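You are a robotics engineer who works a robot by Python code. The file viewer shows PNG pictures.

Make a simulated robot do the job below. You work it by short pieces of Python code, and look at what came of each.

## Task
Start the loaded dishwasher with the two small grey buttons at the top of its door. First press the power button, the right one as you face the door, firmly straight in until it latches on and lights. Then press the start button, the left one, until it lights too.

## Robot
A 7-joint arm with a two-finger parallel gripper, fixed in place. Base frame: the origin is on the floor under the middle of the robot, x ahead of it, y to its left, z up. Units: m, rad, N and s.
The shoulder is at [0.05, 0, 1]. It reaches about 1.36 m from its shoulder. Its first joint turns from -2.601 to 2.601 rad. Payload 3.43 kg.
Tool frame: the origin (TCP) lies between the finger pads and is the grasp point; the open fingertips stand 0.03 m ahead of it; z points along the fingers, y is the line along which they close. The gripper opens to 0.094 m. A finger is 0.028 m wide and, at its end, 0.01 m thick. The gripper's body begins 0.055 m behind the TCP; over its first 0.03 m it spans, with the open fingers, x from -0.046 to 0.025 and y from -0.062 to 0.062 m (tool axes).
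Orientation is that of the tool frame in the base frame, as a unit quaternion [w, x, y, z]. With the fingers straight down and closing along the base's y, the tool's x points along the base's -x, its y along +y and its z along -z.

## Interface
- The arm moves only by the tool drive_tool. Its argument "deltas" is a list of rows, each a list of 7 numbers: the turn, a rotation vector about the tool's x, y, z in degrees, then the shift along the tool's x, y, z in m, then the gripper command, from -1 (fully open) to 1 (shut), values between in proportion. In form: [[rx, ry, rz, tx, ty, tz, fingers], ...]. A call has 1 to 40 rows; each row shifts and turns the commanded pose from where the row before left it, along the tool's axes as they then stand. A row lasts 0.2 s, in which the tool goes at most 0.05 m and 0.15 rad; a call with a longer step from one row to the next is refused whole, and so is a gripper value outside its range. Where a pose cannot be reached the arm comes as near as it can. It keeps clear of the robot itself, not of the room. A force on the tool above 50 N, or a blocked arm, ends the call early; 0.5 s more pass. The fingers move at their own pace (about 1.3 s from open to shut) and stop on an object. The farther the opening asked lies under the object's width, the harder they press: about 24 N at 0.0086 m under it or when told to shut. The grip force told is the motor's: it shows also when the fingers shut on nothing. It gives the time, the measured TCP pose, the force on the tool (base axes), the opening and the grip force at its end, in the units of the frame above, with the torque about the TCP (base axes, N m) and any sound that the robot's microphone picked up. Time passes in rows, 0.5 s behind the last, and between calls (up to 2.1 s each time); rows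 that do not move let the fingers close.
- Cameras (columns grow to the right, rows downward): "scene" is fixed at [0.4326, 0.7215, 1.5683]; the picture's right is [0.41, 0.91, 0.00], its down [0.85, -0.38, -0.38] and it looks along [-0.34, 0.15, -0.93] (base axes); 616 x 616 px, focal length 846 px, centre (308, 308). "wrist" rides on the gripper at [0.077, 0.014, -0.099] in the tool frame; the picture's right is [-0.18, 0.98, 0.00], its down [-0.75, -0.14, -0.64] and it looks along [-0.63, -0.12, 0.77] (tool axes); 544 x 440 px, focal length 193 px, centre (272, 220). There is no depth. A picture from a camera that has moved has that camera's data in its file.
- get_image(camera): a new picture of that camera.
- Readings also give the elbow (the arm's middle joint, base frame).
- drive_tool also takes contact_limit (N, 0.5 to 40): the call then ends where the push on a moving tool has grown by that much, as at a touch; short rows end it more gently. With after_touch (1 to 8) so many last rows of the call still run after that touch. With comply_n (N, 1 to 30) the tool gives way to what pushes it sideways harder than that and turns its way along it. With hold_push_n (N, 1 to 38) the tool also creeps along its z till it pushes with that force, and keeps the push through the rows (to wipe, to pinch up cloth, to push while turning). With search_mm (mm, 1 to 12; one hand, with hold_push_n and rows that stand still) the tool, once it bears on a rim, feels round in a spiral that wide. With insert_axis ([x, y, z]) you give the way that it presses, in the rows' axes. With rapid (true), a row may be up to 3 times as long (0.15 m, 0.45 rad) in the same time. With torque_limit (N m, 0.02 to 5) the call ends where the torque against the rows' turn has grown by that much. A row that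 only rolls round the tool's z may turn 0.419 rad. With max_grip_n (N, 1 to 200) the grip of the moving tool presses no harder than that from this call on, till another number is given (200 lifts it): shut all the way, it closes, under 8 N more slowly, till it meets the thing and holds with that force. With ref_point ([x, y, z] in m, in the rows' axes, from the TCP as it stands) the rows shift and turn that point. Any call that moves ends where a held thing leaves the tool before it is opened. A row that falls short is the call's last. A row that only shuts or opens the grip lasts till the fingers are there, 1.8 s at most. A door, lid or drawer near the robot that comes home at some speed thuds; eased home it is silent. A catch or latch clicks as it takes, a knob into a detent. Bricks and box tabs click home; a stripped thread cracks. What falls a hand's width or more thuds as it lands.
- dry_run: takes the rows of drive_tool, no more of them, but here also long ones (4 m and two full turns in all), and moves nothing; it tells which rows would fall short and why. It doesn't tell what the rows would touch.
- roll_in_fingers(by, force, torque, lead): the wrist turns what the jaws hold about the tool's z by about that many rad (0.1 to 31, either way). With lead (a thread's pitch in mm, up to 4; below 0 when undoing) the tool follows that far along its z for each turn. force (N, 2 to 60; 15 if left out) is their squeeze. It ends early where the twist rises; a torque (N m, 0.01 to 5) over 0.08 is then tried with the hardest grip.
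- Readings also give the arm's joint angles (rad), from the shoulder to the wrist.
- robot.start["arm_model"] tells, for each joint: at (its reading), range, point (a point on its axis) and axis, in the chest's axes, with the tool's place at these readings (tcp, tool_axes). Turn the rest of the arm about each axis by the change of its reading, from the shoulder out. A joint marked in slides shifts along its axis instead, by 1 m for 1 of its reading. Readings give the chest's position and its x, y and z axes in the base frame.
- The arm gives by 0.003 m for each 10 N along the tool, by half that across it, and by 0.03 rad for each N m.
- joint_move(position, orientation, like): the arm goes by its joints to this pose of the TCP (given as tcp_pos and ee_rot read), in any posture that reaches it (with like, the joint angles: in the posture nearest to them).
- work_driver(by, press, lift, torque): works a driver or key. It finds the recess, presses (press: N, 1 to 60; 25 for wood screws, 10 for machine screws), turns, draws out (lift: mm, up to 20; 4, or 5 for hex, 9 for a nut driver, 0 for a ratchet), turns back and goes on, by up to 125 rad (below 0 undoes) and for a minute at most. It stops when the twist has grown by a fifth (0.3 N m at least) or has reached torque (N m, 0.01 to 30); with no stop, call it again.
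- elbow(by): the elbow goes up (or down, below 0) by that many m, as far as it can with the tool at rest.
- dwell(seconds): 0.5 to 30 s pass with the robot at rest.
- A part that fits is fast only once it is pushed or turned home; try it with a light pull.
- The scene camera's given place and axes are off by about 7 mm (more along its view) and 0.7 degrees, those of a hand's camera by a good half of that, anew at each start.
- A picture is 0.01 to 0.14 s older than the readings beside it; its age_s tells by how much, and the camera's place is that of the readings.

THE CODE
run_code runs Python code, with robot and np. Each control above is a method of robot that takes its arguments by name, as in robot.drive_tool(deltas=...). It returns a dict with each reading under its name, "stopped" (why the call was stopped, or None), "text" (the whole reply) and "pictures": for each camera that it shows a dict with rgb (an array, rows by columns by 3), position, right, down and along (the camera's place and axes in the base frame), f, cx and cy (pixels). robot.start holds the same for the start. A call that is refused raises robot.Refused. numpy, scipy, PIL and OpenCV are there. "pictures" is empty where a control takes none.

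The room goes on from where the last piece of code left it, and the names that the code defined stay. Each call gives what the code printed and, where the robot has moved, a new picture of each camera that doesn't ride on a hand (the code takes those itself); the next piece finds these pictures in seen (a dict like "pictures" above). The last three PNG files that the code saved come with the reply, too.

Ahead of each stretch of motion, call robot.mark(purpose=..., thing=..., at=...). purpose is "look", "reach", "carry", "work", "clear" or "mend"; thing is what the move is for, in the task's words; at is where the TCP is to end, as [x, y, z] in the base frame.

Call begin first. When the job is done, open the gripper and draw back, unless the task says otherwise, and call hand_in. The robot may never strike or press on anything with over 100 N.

Request:
begin()

```text
The code runs in /workdir/runs/start0.
time_s: 0.0
tcp_pos: [-0.025, 0.7288, 0.978]
ee_rot: [0.0, 0.001, 1.0, 0.0]
contact_force: [0.2, -0.4, -0.3]
wrist_torque: [-0.03, 0.01, 0.0]
width: 0.0941
finger_force: 0.1
joint angles: [-1.674, 1.81, 0.126, 0.126, 0.0, -1.81, 1.674]
elbow: [-0.0175, 0.63, 1.1549]
chest position: [0.0009, 0.0001, 1.0003]
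chest axes: [[1.0, 0.0, 0.0], [0.0, 1.0, 0.0], [0.0, 0.0, 1.0]]
at 0 s; pictures: scene
```

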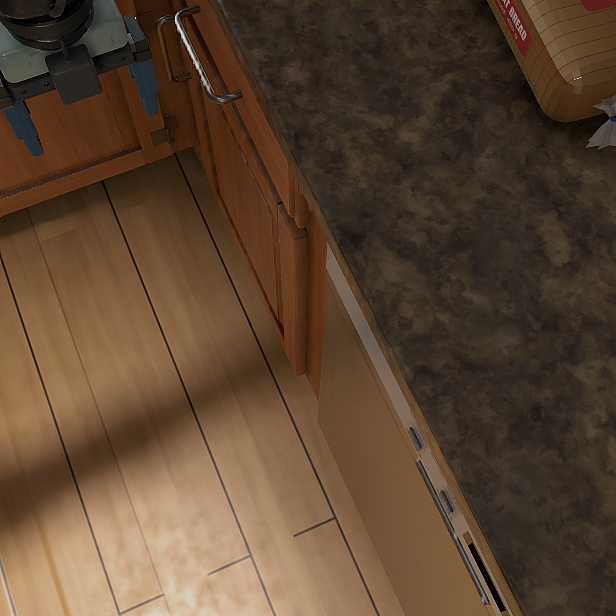

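```python
from PIL import Image
print(robot.start.keys())
print(robot.start['text'])
print(robot.start['arm_model'])
s=robot.get_image(camera='scene'); w=robot.get_image(camera='wrist')
S=s['pictures']['scene']; W=w['pictures']['wrist']
for P in (S,W):
    print({k:v for k,v in P.items() if k!='rgb'})
Image.fromarray(W['rgb']).resize((1088,880),Image.LANCZOS).save('w.png')
Image.fromarray(S['rgb']).crop((360,380,560,616)).resize((1000,1180),Image.LANCZOS).save('s.png')
```

```text
dict_keys(['stopped', 'text', 'time_s', 'tcp_pos', 'ee_rot', 'contact_force', 'wrist_torque', 'width', 'finger_force', 'joint angles', 'elbow', 'chest position', 'chest axes', 'pictures', 'arm_model'])
time_s: 0.0
tcp_pos: [-0.025, 0.7288, 0.978]
ee_rot: [0.0, 0.001, 1.0, 0.0]
contact_force: [0.2, -0.4, -0.3]
wrist_torque: [-0.03, 0.01, 0.0]
width: 0.0941
finger_force: 0.1
joint angles: [-1.674, 1.81, 0.126, 0.126, 0.0, -1.81, 1.674]
elbow: [-0.0175, 0.63, 1.1549]
chest position: [0.0009, 0.0001, 1.0003]
chest axes: [[1.0, 0.0, 0.0], [0.0, 1.0, 0.0], [0.0, 0.0, 1.0]]
{'at': [-1.67412, 1.80903, 0.12654, 0.12654, 0.0, -1.80903, 1.67429], 'range': [[-2.56563, 2.56563], [0.66323, 2.40855], [0.0, 0.33161], [0.0, 0.33161], [-2.86234, 2.86234], [-2.00713, 2.00713], [-3.00197, 3.00197]], 'point': [[0.05, 0.0, -0.13], [0.05, 0.0, 0.0], [-0.0008, 0.4895, 0.1195], [-0.0155, 0.6311, 0.1541], [-0.0155, 0.6311, 0.1541], [-0.0255, 0.7277, 0.1777], [-0.0255, 0.7277, 0.1127]], 'axis': [[0.0, 0.0, -1.0], [0.9947, 0.1032, 0.0], [-0.1003, 0.9665, 0.2361], [-0.1003, 0.9665, 0.2361], [-0.1003, 0.9665, 0.2361], [0.9947, 0.1032, 0.0], [0.0, 0.0, -1.0]], 'slides': [False, False, True, True, False, False, False], 'tcp': [-0.0255, 0.7277, -0.0223], 'tool_axes': [[-1.0, 0.0, 0.0], [0.0, 1.0, 0.0], [0.0, 0.0, -1.0]]}
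{'position': array([0.4326, 0.7215, 1.5683]), 'right': array([0.4057, 0.914 , 0.    ]), 'down': array([ 0.8466, -0.3757, -0.377 ]), 'along': array([-0.3446,  0.1529, -0.9262]), 'f': 846.2, 'cx': 308.0, 'cy': 308.0, 'age_s': 0.104}
{'position': array([-0.1016,  0.7427,  1.0765]), 'right': array([ 1.845e-01,  9.828e-01, -5.000e-04]), 'down': array([ 0.7532, -0.1411,  0.6425]), 'along': array([ 0.6314, -0.119 , -0.7663]), 'f': 193.2, 'cx': 272.0, 'cy': 220.0, 'age_s': 0.121}
at 0 s; pictures: w.png, s.png
```

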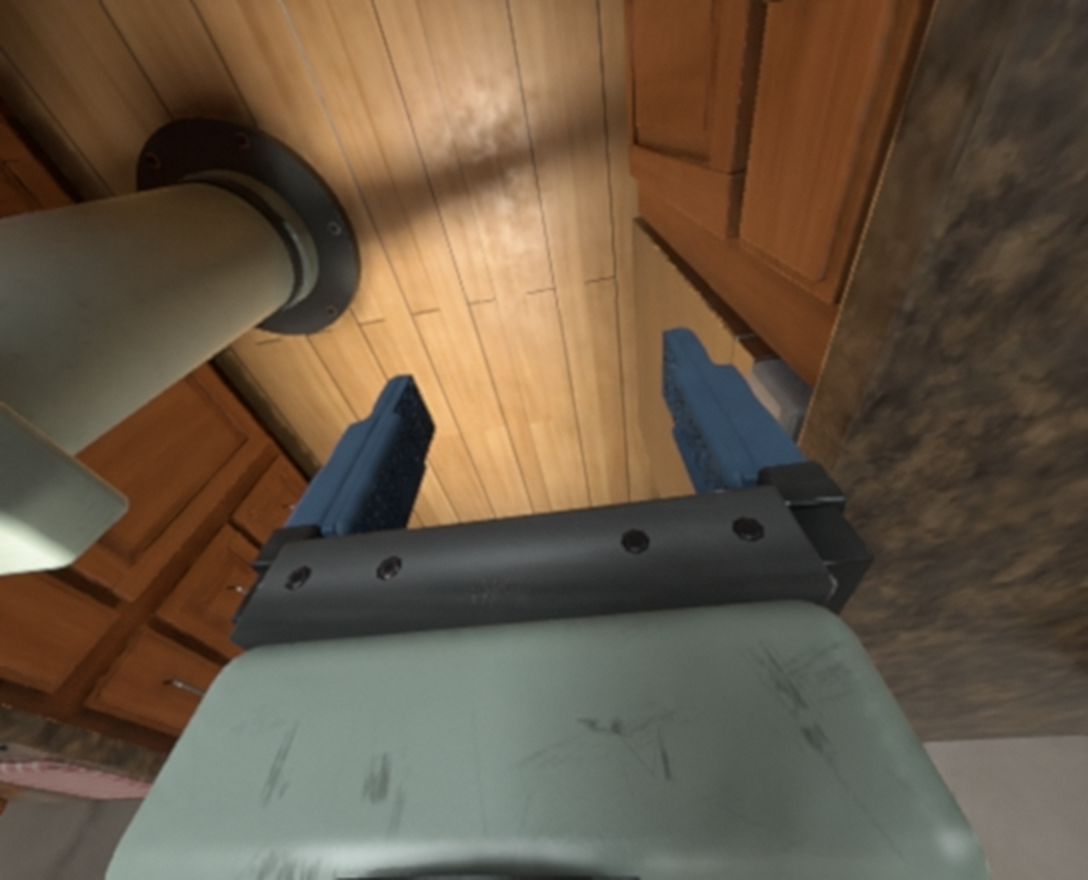

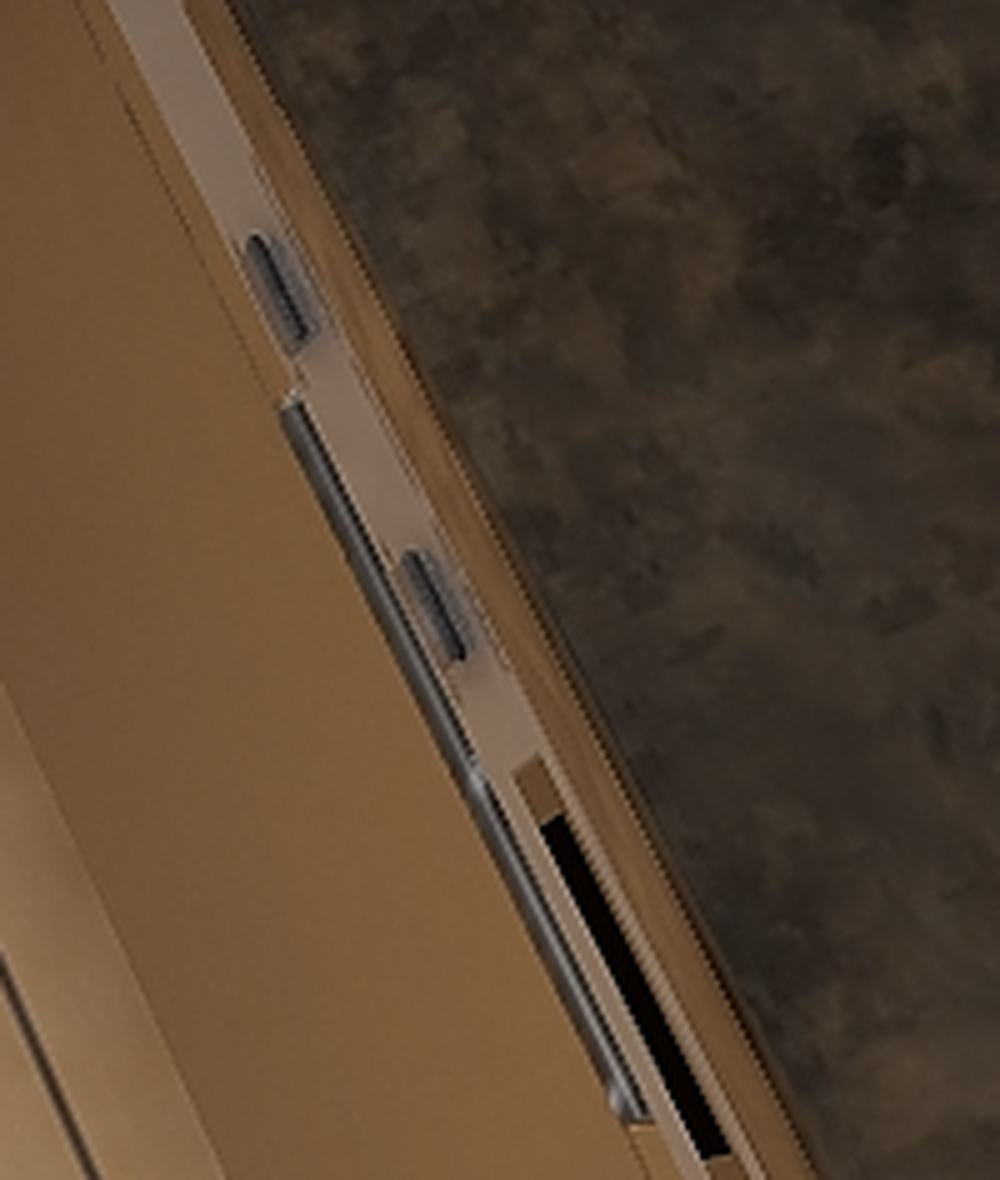

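```python
def ray(P,u,v):
    d=P['along']+P['right']*(u-P['cx'])/P['f']+P['down']*(v-P['cy'])/P['f']
    return d/np.linalg.norm(d)
def hit(P,u,v,ax,val):
    d=ray(P,u,v); t=(val-P['position'][ax])/d[ax]; return P['position']+t*d
def proj(P,p):
    d=np.array(p)-P['position']; z=d@P['along']
    return np.array([P['cx']+P['f']*(d@P['right'])/z,P['cy']+P['f']*(d@P['down'])/z])
np.set_printoptions(precision=4,suppress=True)
def plane(P,a,b):
    n=np.cross(ray(P,*a),ray(P,*b)); n/=np.linalg.norm(n); return n,n@P['position']
# counter's lower edge
n1,d1=plane(S,(360+228/5,380),(360+820/5,616))
n2,d2=plane(W,(932/2,5/2),(803/2,440/2))
print(n1,n2,np.cross(n1,n2))
print(np.linalg.solve(np.array([n1,n2,[1,0,0]]),[d1,d2,0.1]))
for y in (0.83,0.84,0.85,0.86,0.87):
    print(y,[hit(S,u,v,1,y) for u,v in [(360+278/5,380+290/5),(360+435/5,380+605/5),(327,245),(326,268),(318,420)]])
Image.fromarray(np.clip(S['rgb']*1.7,0,255).astype(np.uint8)).resize((1232,1232),Image.LANCZOS).save('s.png')
```

```text
[-0.0053 -0.9735 -0.2287] [ 0.0123 -0.8233 -0.5675] [ 0.3642 -0.0058  0.0164]
[0.1    0.887  0.8715]
0.83 [array([0.349 , 0.83  , 1.0632]), array([0.3902, 0.83  , 1.063 ]), array([0.2179, 0.83  , 1.0844]), array([0.218 , 0.83  , 1.0498]), array([0.2158, 0.83  , 0.6391])]
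0.84 [array([0.3413, 0.84  , 1.0167]), array([0.3863, 0.84  , 1.0164]), array([0.1981, 0.84  , 1.0398]), array([0.1982, 0.84  , 1.0021]), array([0.1958, 0.84  , 0.5534])]
0.85 [array([0.3336, 0.85  , 0.9701]), array([0.3824, 0.85  , 0.9699]), array([0.1783, 0.85  , 0.9952]), array([0.1784, 0.85  , 0.9543]), array([0.1758, 0.85  , 0.4678])]
0.86 [array([0.3258, 0.86  , 0.9236]), array([0.3785, 0.86  , 0.9233]), array([0.1585, 0.86  , 0.9506]), array([0.1587, 0.86  , 0.9065]), array([0.1558, 0.86  , 0.3822])]
0.87 [array([0.3181, 0.87  , 0.877 ]), array([0.3746, 0.87  , 0.8767]), array([0.1387, 0.87  , 0.9061]), array([0.1389, 0.87  , 0.8587]), array([0.1359, 0.87  , 0.2965])]
at 0 s; pictures: s.png
```

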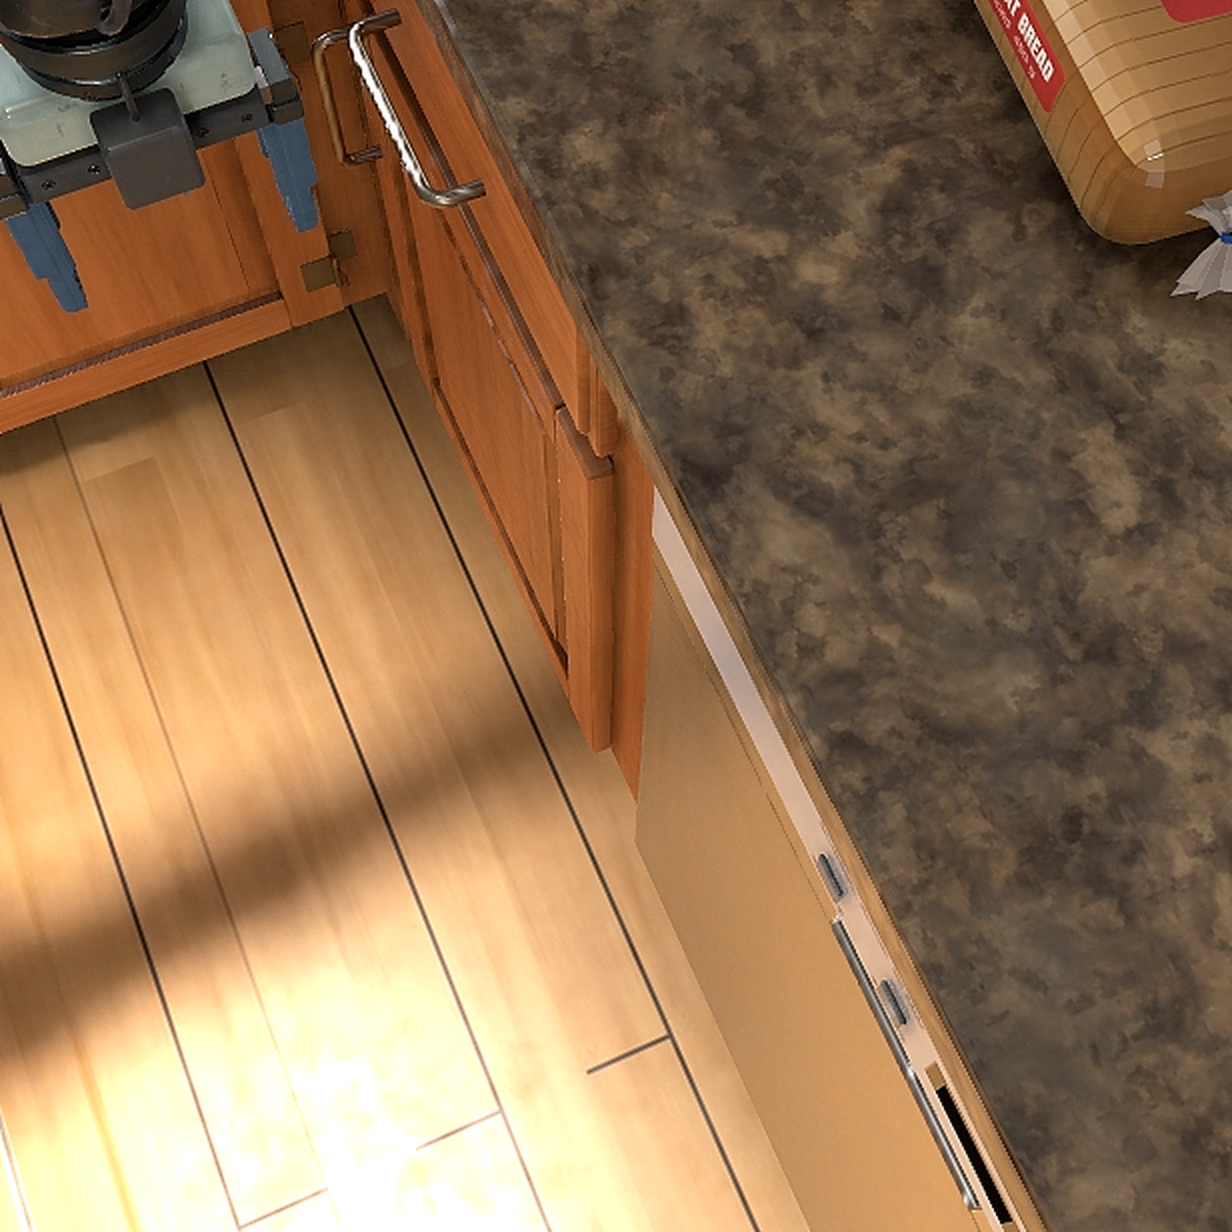

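```python
from scipy.spatial.transform import Rotation as Rot
def Rq(q): return Rot.from_quat([q[1],q[2],q[3],q[0]])
def rows_to(p0,R0,p1,R1,n,g0,g1,ease=True):
    p0=np.array(p0,float);p1=np.array(p1,float)
    rv=(R0.inv()*R1).as_rotvec(); rows=[]; pp=p0;Rp=R0
    for i in range(1,n+1):
        t=i/n; s=(1-np.cos(np.pi*t))/2 if ease else t
        p=p0+(p1-p0)*s; R=R0*Rot.from_rotvec(rv*s)
        rows.append([*np.degrees((Rp.inv()*R).as_rotvec()),*Rp.inv().apply(p-pp),g0+(g1-g0)*min(1,t*1.5)])
        pp=p;Rp=R
    return [[float(x) for x in r] for r in rows]
Rpress=Rot.from_matrix(np.array([[-1,0,0],[0,0,1],[0,1,0]]).T)
p0=np.array(robot.start['tcp_pos']);R0=Rq(robot.start['ee_rot'])
pre=np.array([0.37,0.765,0.83])
rows=rows_to(p0,R0,pre,Rpress,18,-1,1)
print(robot.dry_run(deltas=rows)['text'])
```

```text
every row is in reach
at 0 s; pictures: scene
```

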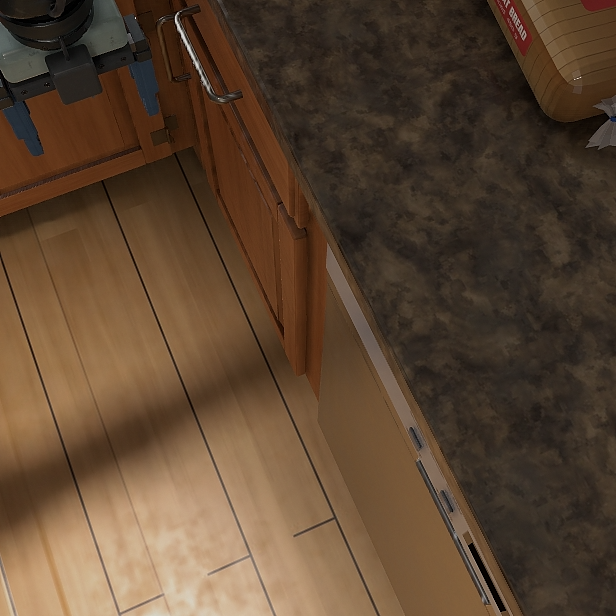

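```python
robot.mark(purpose='reach',thing='power button',at=pre.tolist())
r=robot.drive_tool(deltas=rows)
print(r['text'])
W1=robot.get_image(camera='wrist')['pictures']['wrist']
S1=robot.get_image(camera='scene')['pictures']['scene']
Image.fromarray(W1['rgb']).resize((1088,880),Image.LANCZOS).save('w.png')
```

```text
time_s: 4.0
tcp_pos: [0.3677, 0.7637, 0.8296]
ee_rot: [-0.003, -0.002, 0.707, 0.707]
contact_force: [0.2, -0.8, 0.4]
wrist_torque: [0.0, 0.01, -0.01]
width: 0.0001
finger_force: 18.8
joint angles: [-1.056, 1.316, 0.086, 0.086, 1.984, -0.574, -0.48]
elbow: [0.3211, 0.481, 0.8561]
joints allow a turn about the tool's z of: [3.491, -2.443]
chest position: [0.0009, 0.0001, 1.0003]
chest axes: [[1.0, 0.0, 0.0], [0.0, 1.0, 0.0], [0.0, 0.0, 1.0]]
at 4 s; pictures: scene, w.png
```

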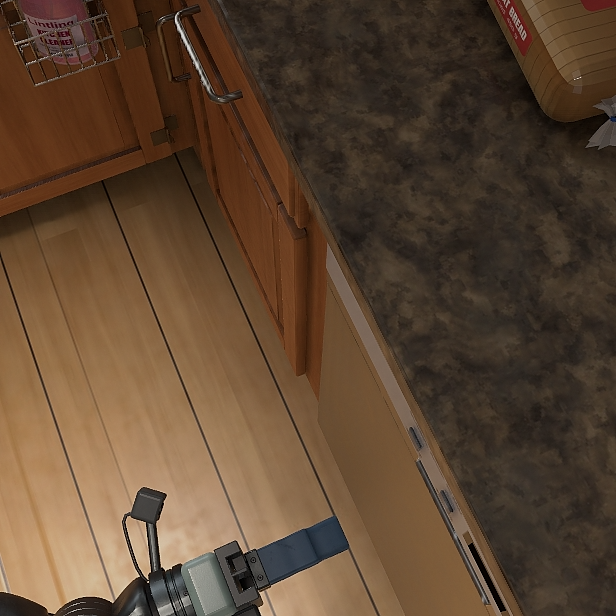

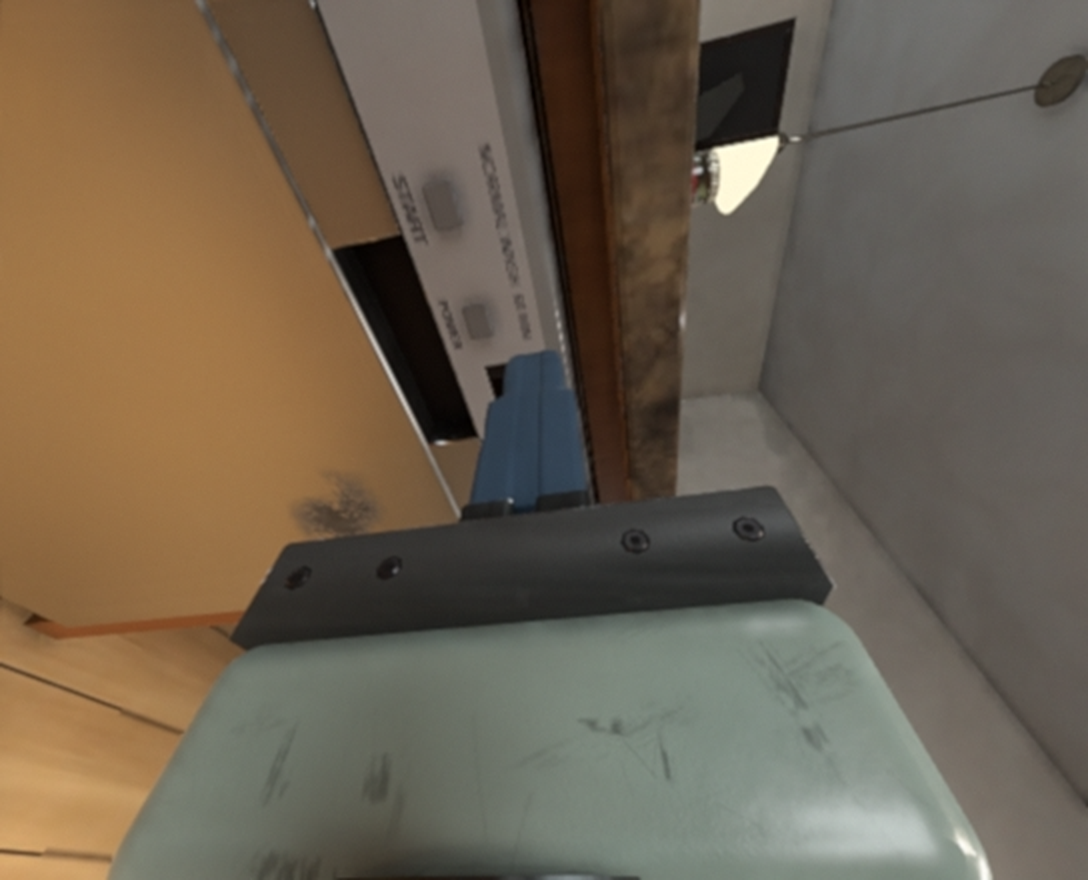

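```python
def tri(obs):
    A=np.zeros((3,3));b=np.zeros(3)
    for P,u,v in obs:
        d=ray(P,u,v);M=np.eye(3)-np.outer(d,d);A+=M;b+=M@P['position']
    p=np.linalg.solve(A,b)
    return p,[proj(P,p)-[u,v] for P,u,v in obs]
g=robot.get_image(camera='wrist');print(g['text'])
print({k:v for k,v in W1.items() if k!='rgb'})
print(tri([(S,415.6,438),(W1,220,102.5)]))
print(tri([(S,447,501),(W1,239,161)]))
tp=np.array(r['tcp_pos']);Rn=Rq(r['ee_rot'])
for q in [(0.014,0.01,0.03),(0.014,-0.01,0.03),(-0.014,0.01,0.03),(0.014,0,0.03)]:
    p=tp+Rn.apply(q);print(q,proj(W1,p),proj(S1,p))
def crop(P,box,k,name,gain=1.5):
    im=Image.fromarray(np.clip(P['rgb']*gain,0,255).astype(np.uint8)).crop(box)
    im.resize((im.width*k,im.height*k),Image.BICUBIC).save(name)
crop(W1,(180,60,320,220),7,'w.png')
crop(S1,(300,410,480,580),6,'s.png')
```

```text
taken
{'position': array([0.2929, 0.6656, 0.8449]), 'right': array([0.1852, 0.0005, 0.9827]), 'down': array([ 0.7577, -0.6369, -0.1425]), 'along': array([ 0.6258,  0.771 , -0.1184]), 'f': 193.2, 'cx': 272.0, 'cy': 220.0, 'age_s': 0.11}
(array([0.3094, 0.8878, 0.7894]), [array([1.7032, 5.9899]), array([-0.7694, -6.8618])])
(array([0.3714, 0.8867, 0.7904]), [array([0.2482, 4.9444]), array([-0.2429, -3.8907])])
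(0.014, 0.01, 0.03) [280.5858 170.9356] [348.1156 522.355 ]
(0.014, -0.01, 0.03) [253.2315 175.6767] [347.0861 525.6176]
(-0.014, 0.01, 0.03) [286.0244 202.8422] [362.541  553.7108]
(0.014, 0, 0.03) [266.7925 173.3263] [347.5942 524.0072]
at 4 s; pictures: w.png, s.png
```

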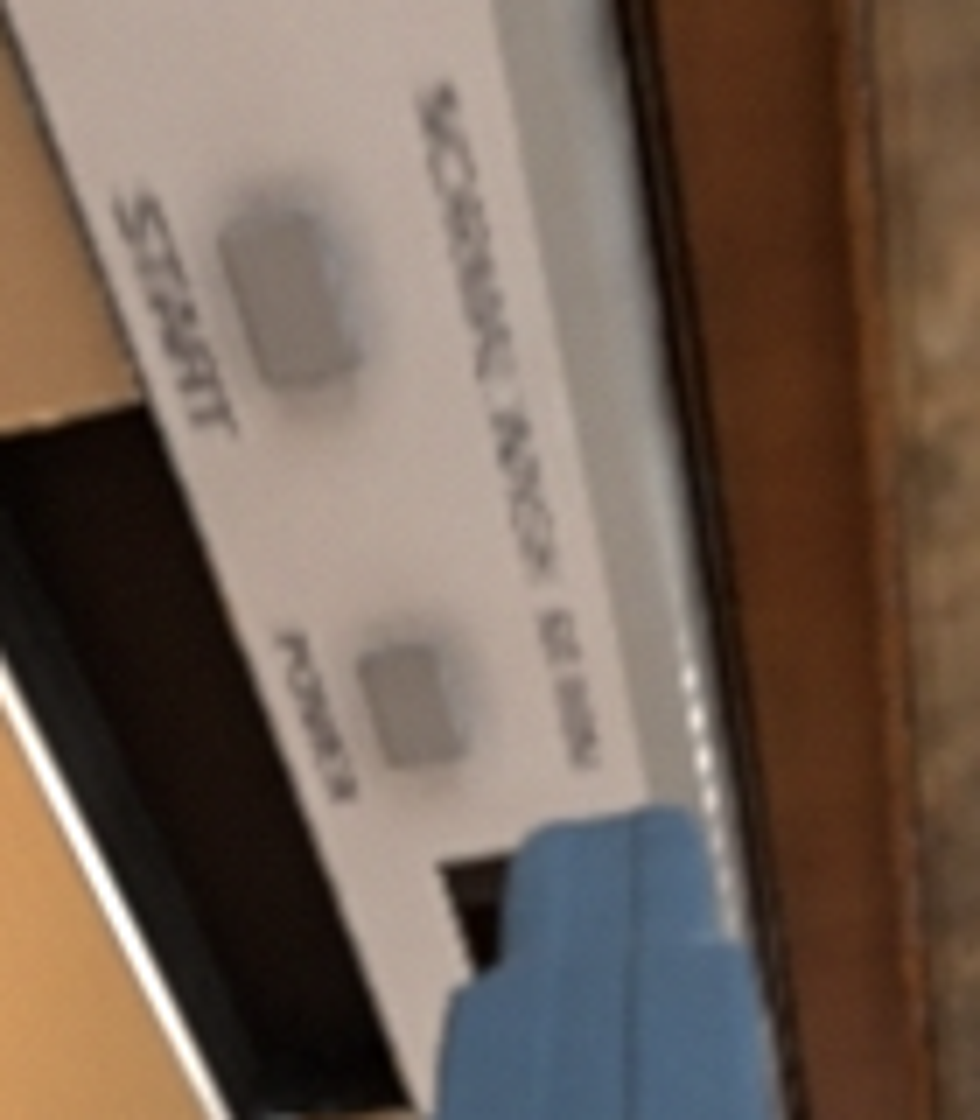

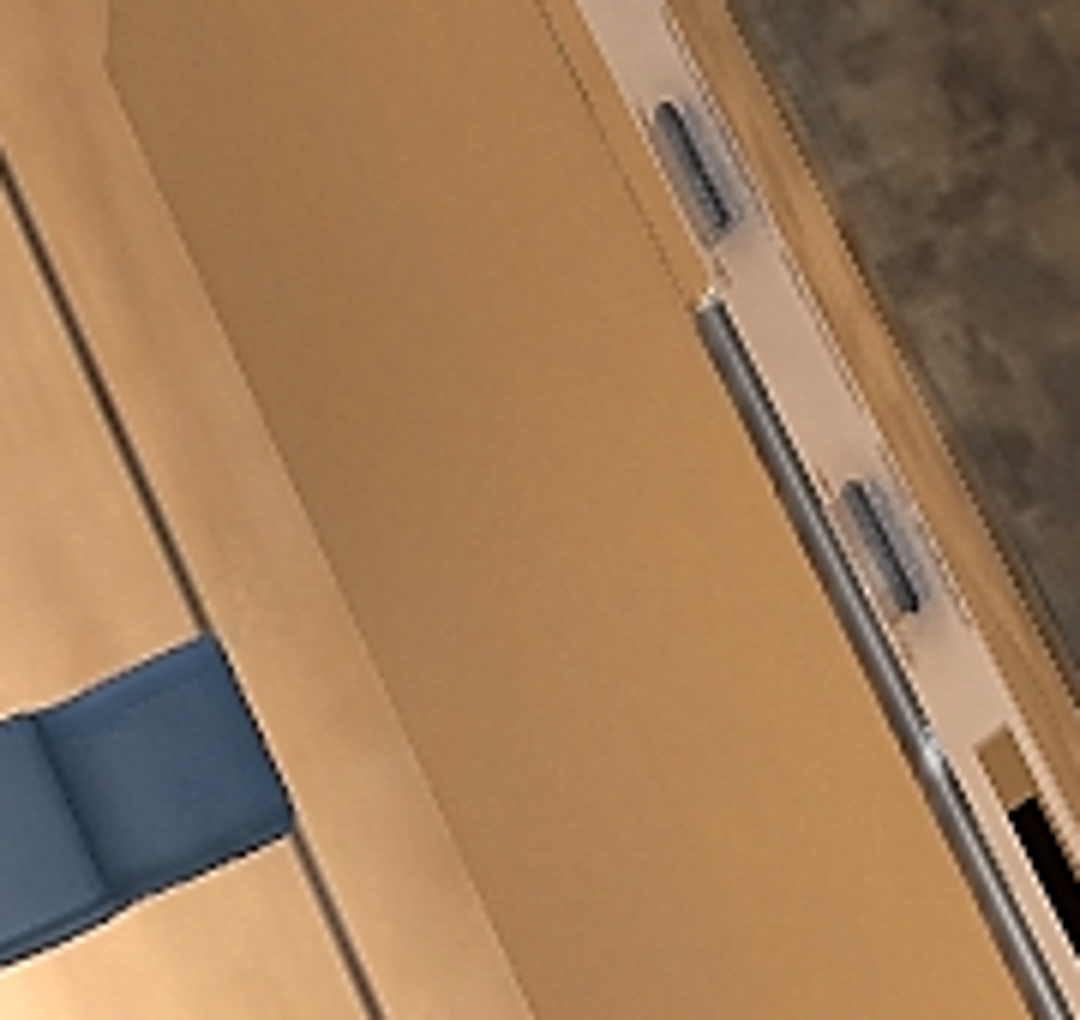

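```python
for q in [(0.014,0.047,0.03),(0.014,-0.047,0.03),(0.014,0.057,0.03),(0.014,-0.057,0.03),(-0.014,-0.047,0.03)]:
    print(q,proj(W,p0+R0.apply(q)))
# current tool pose from the camera's pose
def camM(P): return np.array([P['right'],P['down'],P['along']]).T
Ct=R0.inv().as_matrix()@camM(W); ct=R0.inv().apply(W['position']-p0)
def toolpose(P):
    R=Rot.from_matrix(camM(P)@Ct.T); return P['position']-R.apply(ct),R
tp,Rn=toolpose(W1);print(tp,Rn.as_matrix(),ct)
off=(proj(S1,tp+Rn.apply((0.014,0.01,0.03)))+proj(S1,tp+Rn.apply((-0.014,0.01,0.03))))/2-np.array([342.3,531.7]);print(off)
print(tri([(S,415.0+off[0],438.8+off[1]),(W1,180+288/7,60+300/7)]))
print(tri([(S,446+off[0],501.8+off[1]),(W1,180+412/7,60+706/7)]))
crop(W,(170,140,390,280),5,'w.png')
```

```text
(0.014, 0.047, 0.03) [335.6585 162.3558]
(0.014, -0.047, 0.03) [207.8195 184.2121]
(0.014, 0.057, 0.03) [350.5111 159.8165]
(0.014, -0.057, 0.03) [195.3574 186.3428]
(-0.014, -0.047, 0.03) [220.8518 213.1254]
[0.3688 0.7647 0.8311] [[-1.      0.0027 -0.0072]
 [-0.0072 -0.0013  1.    ]
 [ 0.0027  1.      0.0014]] [ 0.0766  0.0137 -0.0985]
[14.7104  6.8561]
(array([0.3158, 0.8981, 0.7867]), [array([0.2016, 0.7957]), array([-0.1065, -0.8413])])
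(array([0.3789, 0.8972, 0.7867]), [array([0.0281, 0.8681]), array([-0.0527, -0.6343])])
at 4 s; pictures: w.png
```

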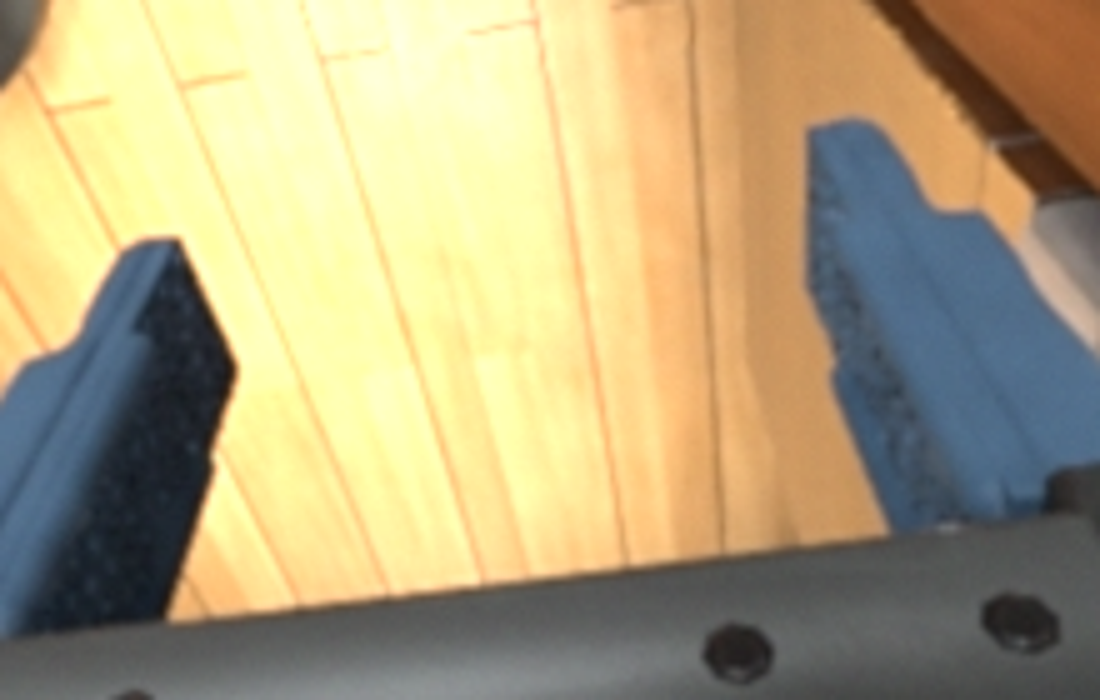

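```python
cmd=pre.copy()
tgt=np.array([0.378,0.842,0.790])
robot.mark(purpose='reach',thing='power button',at=tgt.tolist())
r=robot.drive_tool(deltas=rows_to(cmd,Rpress,tgt,Rpress,6,1,1));cmd=tgt
print(r['text'])
W2=robot.get_image(camera='wrist')['pictures']['wrist']
S2=robot.get_image(camera='scene')['pictures']['scene']
print(toolpose(W2)[0])
crop(W2,(180,60,320,220),7,'w.png')
crop(S2,(340,410,520,580),6,'s.png')
```

```text
time_s: 5.5
tcp_pos: [0.3771, 0.8439, 0.7904]
ee_rot: [-0.002, -0.001, 0.707, 0.707]
contact_force: [1.1, -0.2, -0.1]
wrist_torque: [-0.02, 0.01, 0.01]
width: 0.0001
finger_force: 18.4
joint angles: [-1.1, 1.288, 0.126, 0.126, 2.065, -0.548, -0.56]
elbow: [0.3343, 0.5576, 0.8175]
joints allow a turn about the tool's z of: [3.491, -2.443]
chest position: [0.0009, 0.0001, 1.0003]
chest axes: [[1.0, 0.0, 0.0], [0.0, 1.0, 0.0], [0.0, 0.0, 1.0]]
[0.3755 0.8427 0.7909]
at 6 s; pictures: scene, w.png, s.png
```

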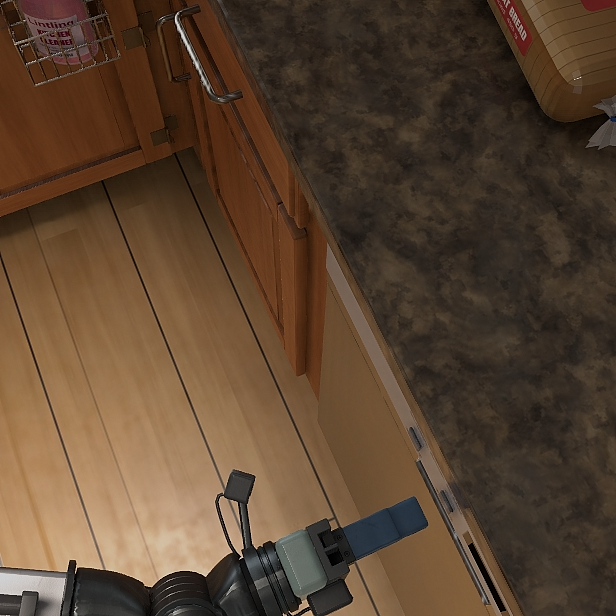

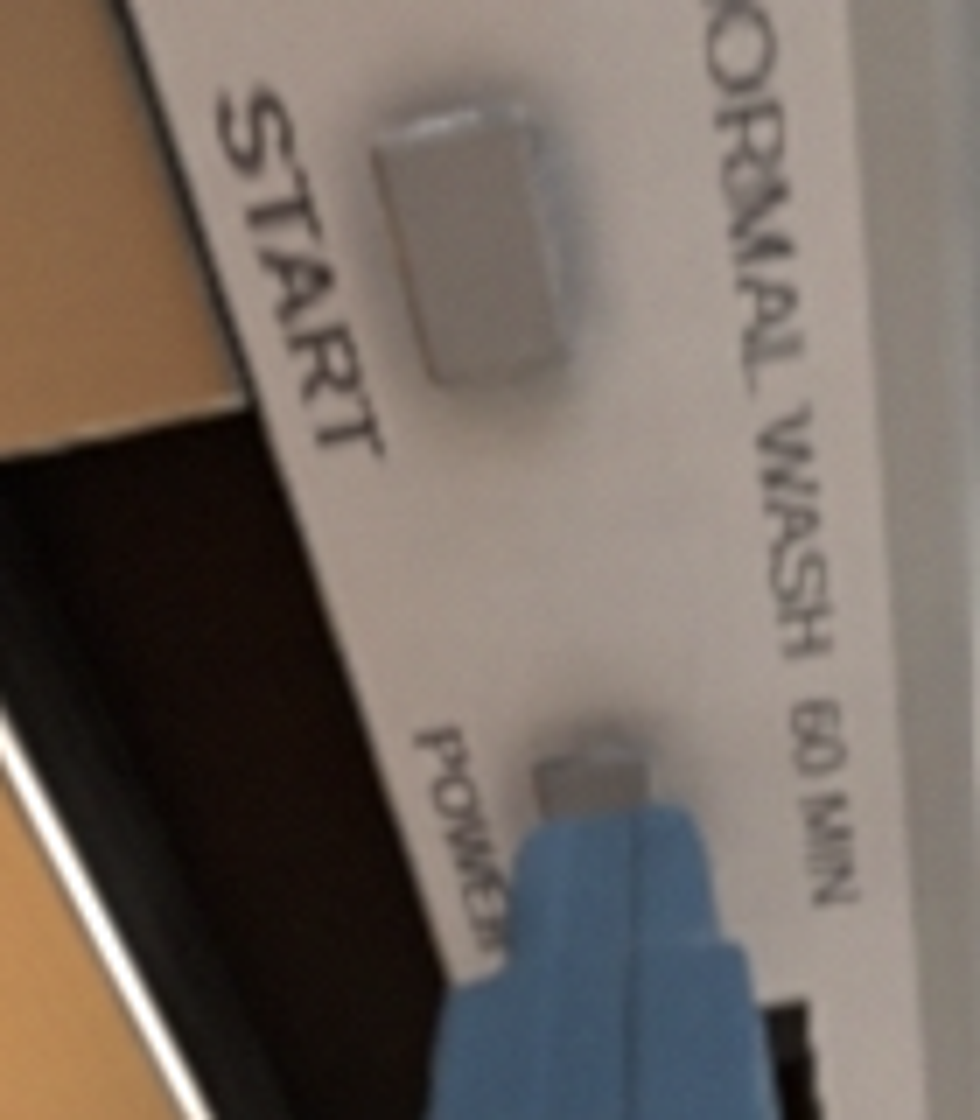

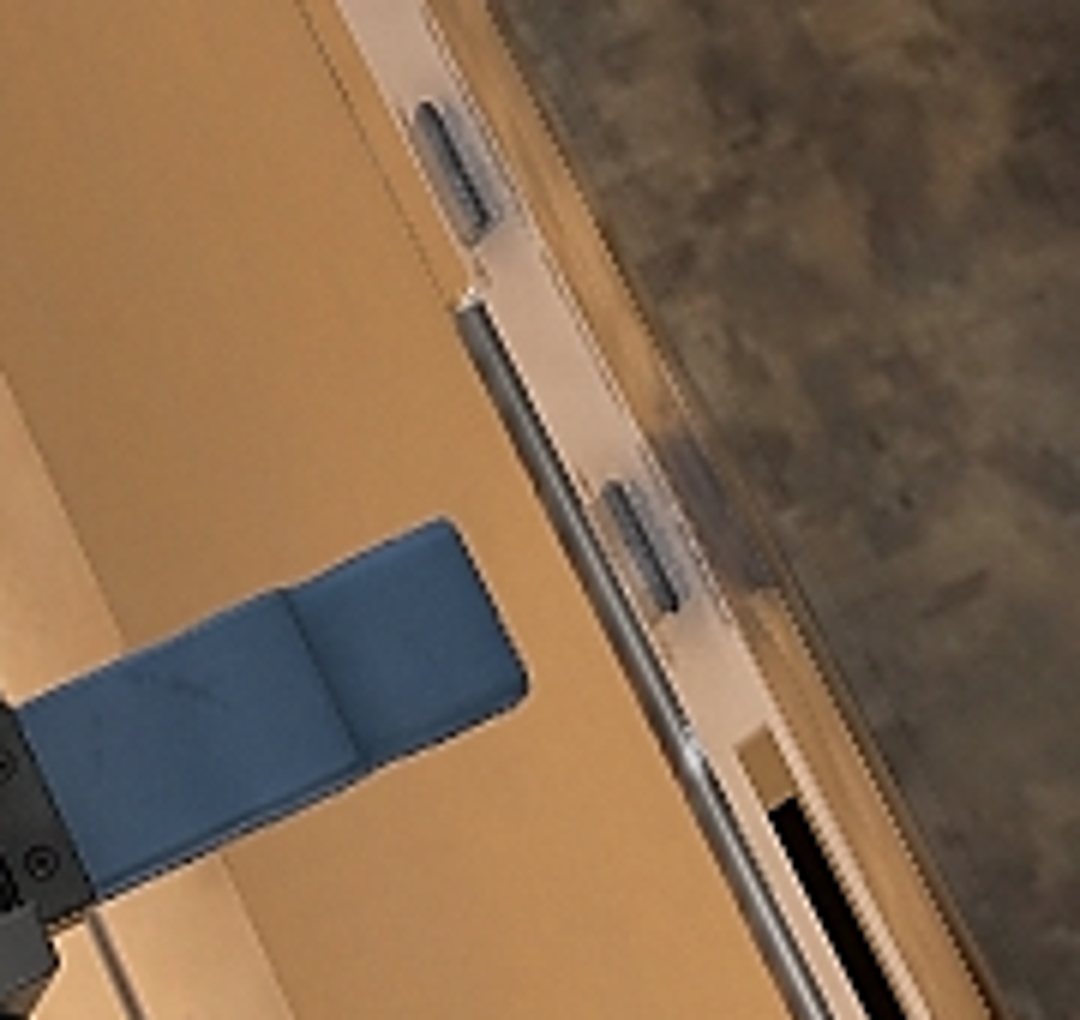

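```python
for du,dv in [(0,0),(3,-2)]:
    f=lambda P,x,y:(P,180+x/7+du,60+y/7+dv)
    print('start',tri([f(W1,288,300),f(W2,468,250)]))
    print('start+scene',tri([f(W1,288,300),f(W2,468,250),(S,415.0+off[0],438.8+off[1])]))
    print('power left edge',tri([f(W1,396,648),f(W2,588,764)]))
    print('pocket corner',tri([f(W1,148,402),f(W2,250,405)]))
    print(hit(*f(W2,588,764),1,0.897),hit(*f(W2,450,135),1,0.897),hit(*f(W2,497,372),1,0.897))
```

```text
start (array([0.3171, 0.914 , 0.7825]), [array([-0.337 , -1.0295]), array([0.4154, 1.5599])])
start+scene (array([0.3154, 0.8985, 0.7855]), [array([-1.2586, -1.1382]), array([1.6813, 0.9395]), array([0.2404, 0.4791])])
power left edge (array([0.374 , 0.9109, 0.7832]), [array([-0.122 ,  0.2189]), array([ 0.1821, -0.2923])])
pocket corner (array([0.329 , 0.9287, 0.7495]), [array([-0.0956, -0.7502]), array([0.124, 1.071])])
[0.368  0.897  0.7848] [0.3055 0.897  0.7855] [0.3251 0.897  0.7848]
start (array([0.3173, 0.9258, 0.7836]), [array([-0.2623, -0.8192]), array([0.3177, 1.2202])])
start+scene (array([0.3149, 0.8981, 0.7884]), [array([-1.805 , -0.2357]), array([2.6475, 1.2133]), array([ 0.016 , -0.5365])])
power left edge (array([0.3743, 0.9159, 0.7862]), [array([-0.3302,  0.618 ]), array([ 0.4861, -0.8309])])
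pocket corner (array([0.3305, 0.9474, 0.7474]), [array([-0.0522, -0.4126]), array([0.0742, 0.58  ])])
[0.3668 0.897  0.7877] [0.3049 0.897  0.7876] [0.3243 0.897  0.7872]
at 6 s; pictures: none, as the robot has not moved
```

```python
robot.mark(purpose='work',thing='power button',at=[0.378,0.871,0.787])
rows=[[0,0,0,-0.0005,-0.0015,0.005,1]]*2+[[0,0,0,0,0,0.005,1]]*2+[[0,0,0,0,0,0.002,1]]*14
r=robot.drive_tool(deltas=rows,contact_limit=14)
print(r['text'])
W3=robot.get_image(camera='wrist')['pictures']['wrist']
S3=robot.get_image(camera='scene')['pictures']['scene']
crop(W3,(180,60,320,220),7,'w.png')
crop(S3,(340,410,520,580),6,'s.png')
```

```text
time_s: 8.2
tcp_pos: [0.377, 0.8667, 0.787]
ee_rot: [-0.002, -0.001, 0.707, 0.707]
contact_force: [-0.5, -2.4, 0.4]
wrist_torque: [0.06, -0.02, -0.06]
width: 0.0001
finger_force: 19.1
joint angles: [-1.114, 1.292, 0.136, 0.136, 2.073, -0.536, -0.567]
elbow: [0.3361, 0.5803, 0.8141]
joints allow a turn about the tool's z of: [3.491, -2.443]
chest position: [0.0009, 0.0, 1.0003]
chest axes: [[1.0, 0.0, 0.0], [0.0, 1.0, 0.0001], [0.0, -0.0001, 1.0]]
heard: click
stopped in row 11: the force on the tool changed by as much as was asked; the commanded pose now lies on the row's line, as far along as the tool got
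at 8 s; pictures: scene, w.png, s.png
```

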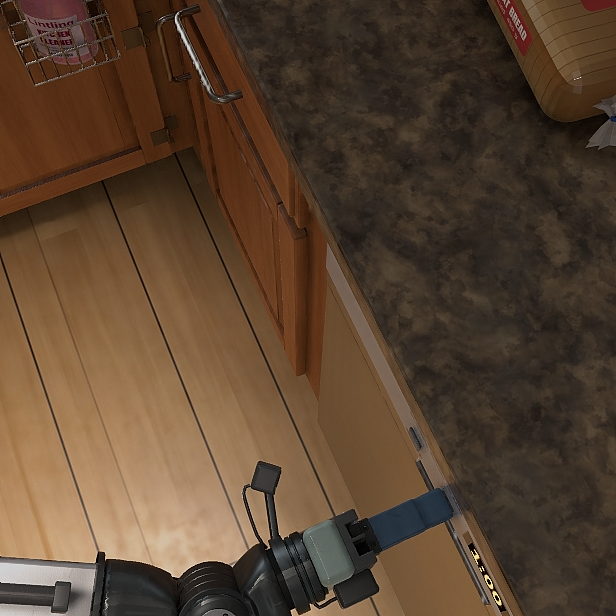

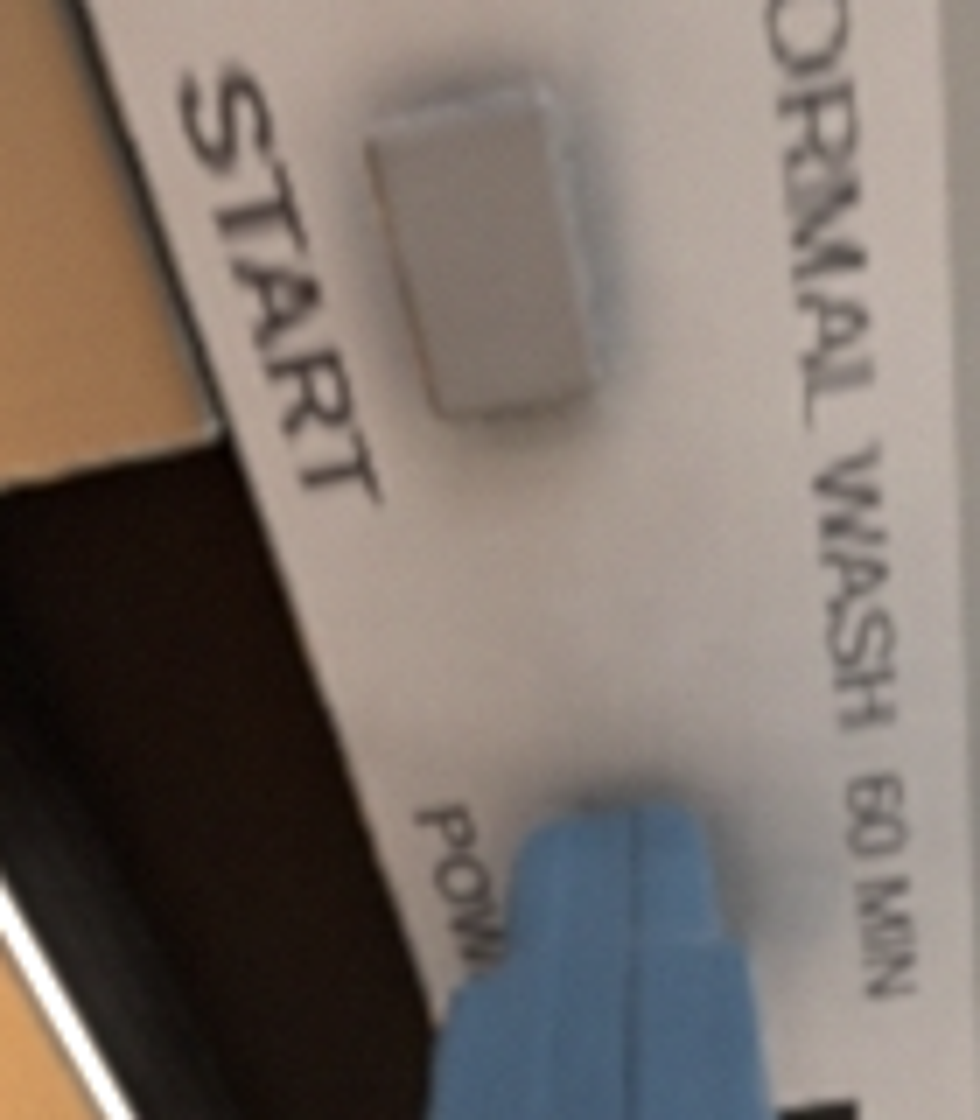

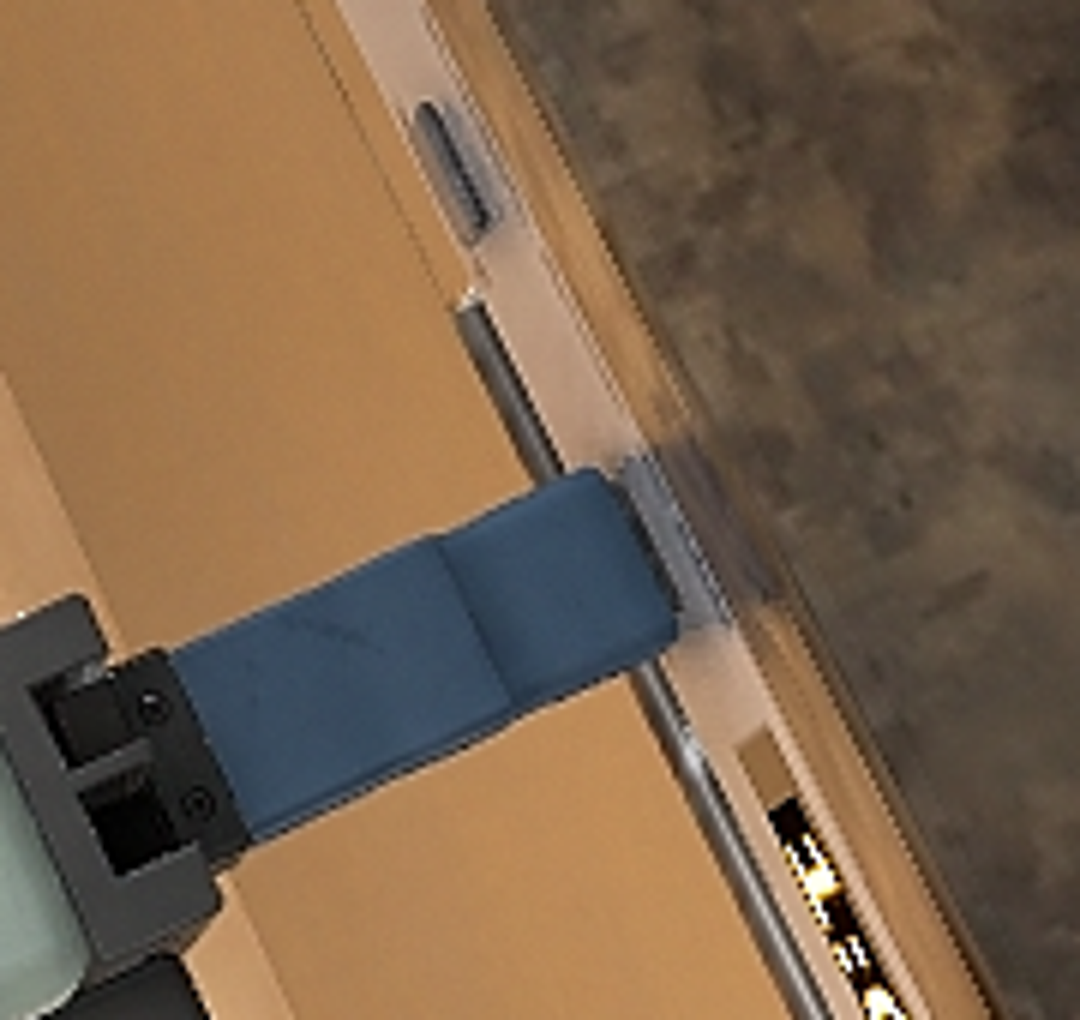

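```python
print(hit(W3,180+488/7+1.5,60+262/7-1,1,0.896))
robot.mark(purpose='reach',thing='start button',at=[0.315,0.847,0.787])
dx=[0,0.002,0.012,0.019,0.018,0.009,0.003]; dz=[-0.005,-0.008,-0.005,-0.002,0,0,0]
r=robot.drive_tool(deltas=[[0,0,0,a,0,b,1] for a,b in zip(dx,dz)])
print(r['text'])
W4=robot.get_image(camera='wrist')['pictures']['wrist']
S4=robot.get_image(camera='scene')['pictures']['scene']
crop(W4,(190,100,330,260),7,'w.png')
crop(S4,(340,410,520,580),6,'s.png')
```

```text
[0.3153 0.896  0.7866]
time_s: 10.1
tcp_pos: [0.3153, 0.847, 0.7848]
ee_rot: [-0.002, -0.001, 0.707, 0.707]
contact_force: [-0.1, -0.4, 0.4]
wrist_torque: [0.03, 0.02, -0.05]
width: 0.0001
finger_force: 18.7
joint angles: [-1.18, 1.272, 0.115, 0.115, 2.18, -0.489, -0.667]
elbow: [0.2805, 0.5573, 0.8129]
joints allow a turn about the tool's z of: [3.665, -2.269]
chest position: [0.0009, 0.0001, 1.0003]
chest axes: [[1.0, 0.0, 0.0], [0.0, 1.0, 0.0], [0.0, 0.0, 1.0]]
at 10 s; pictures: scene, w.png, s.png
```

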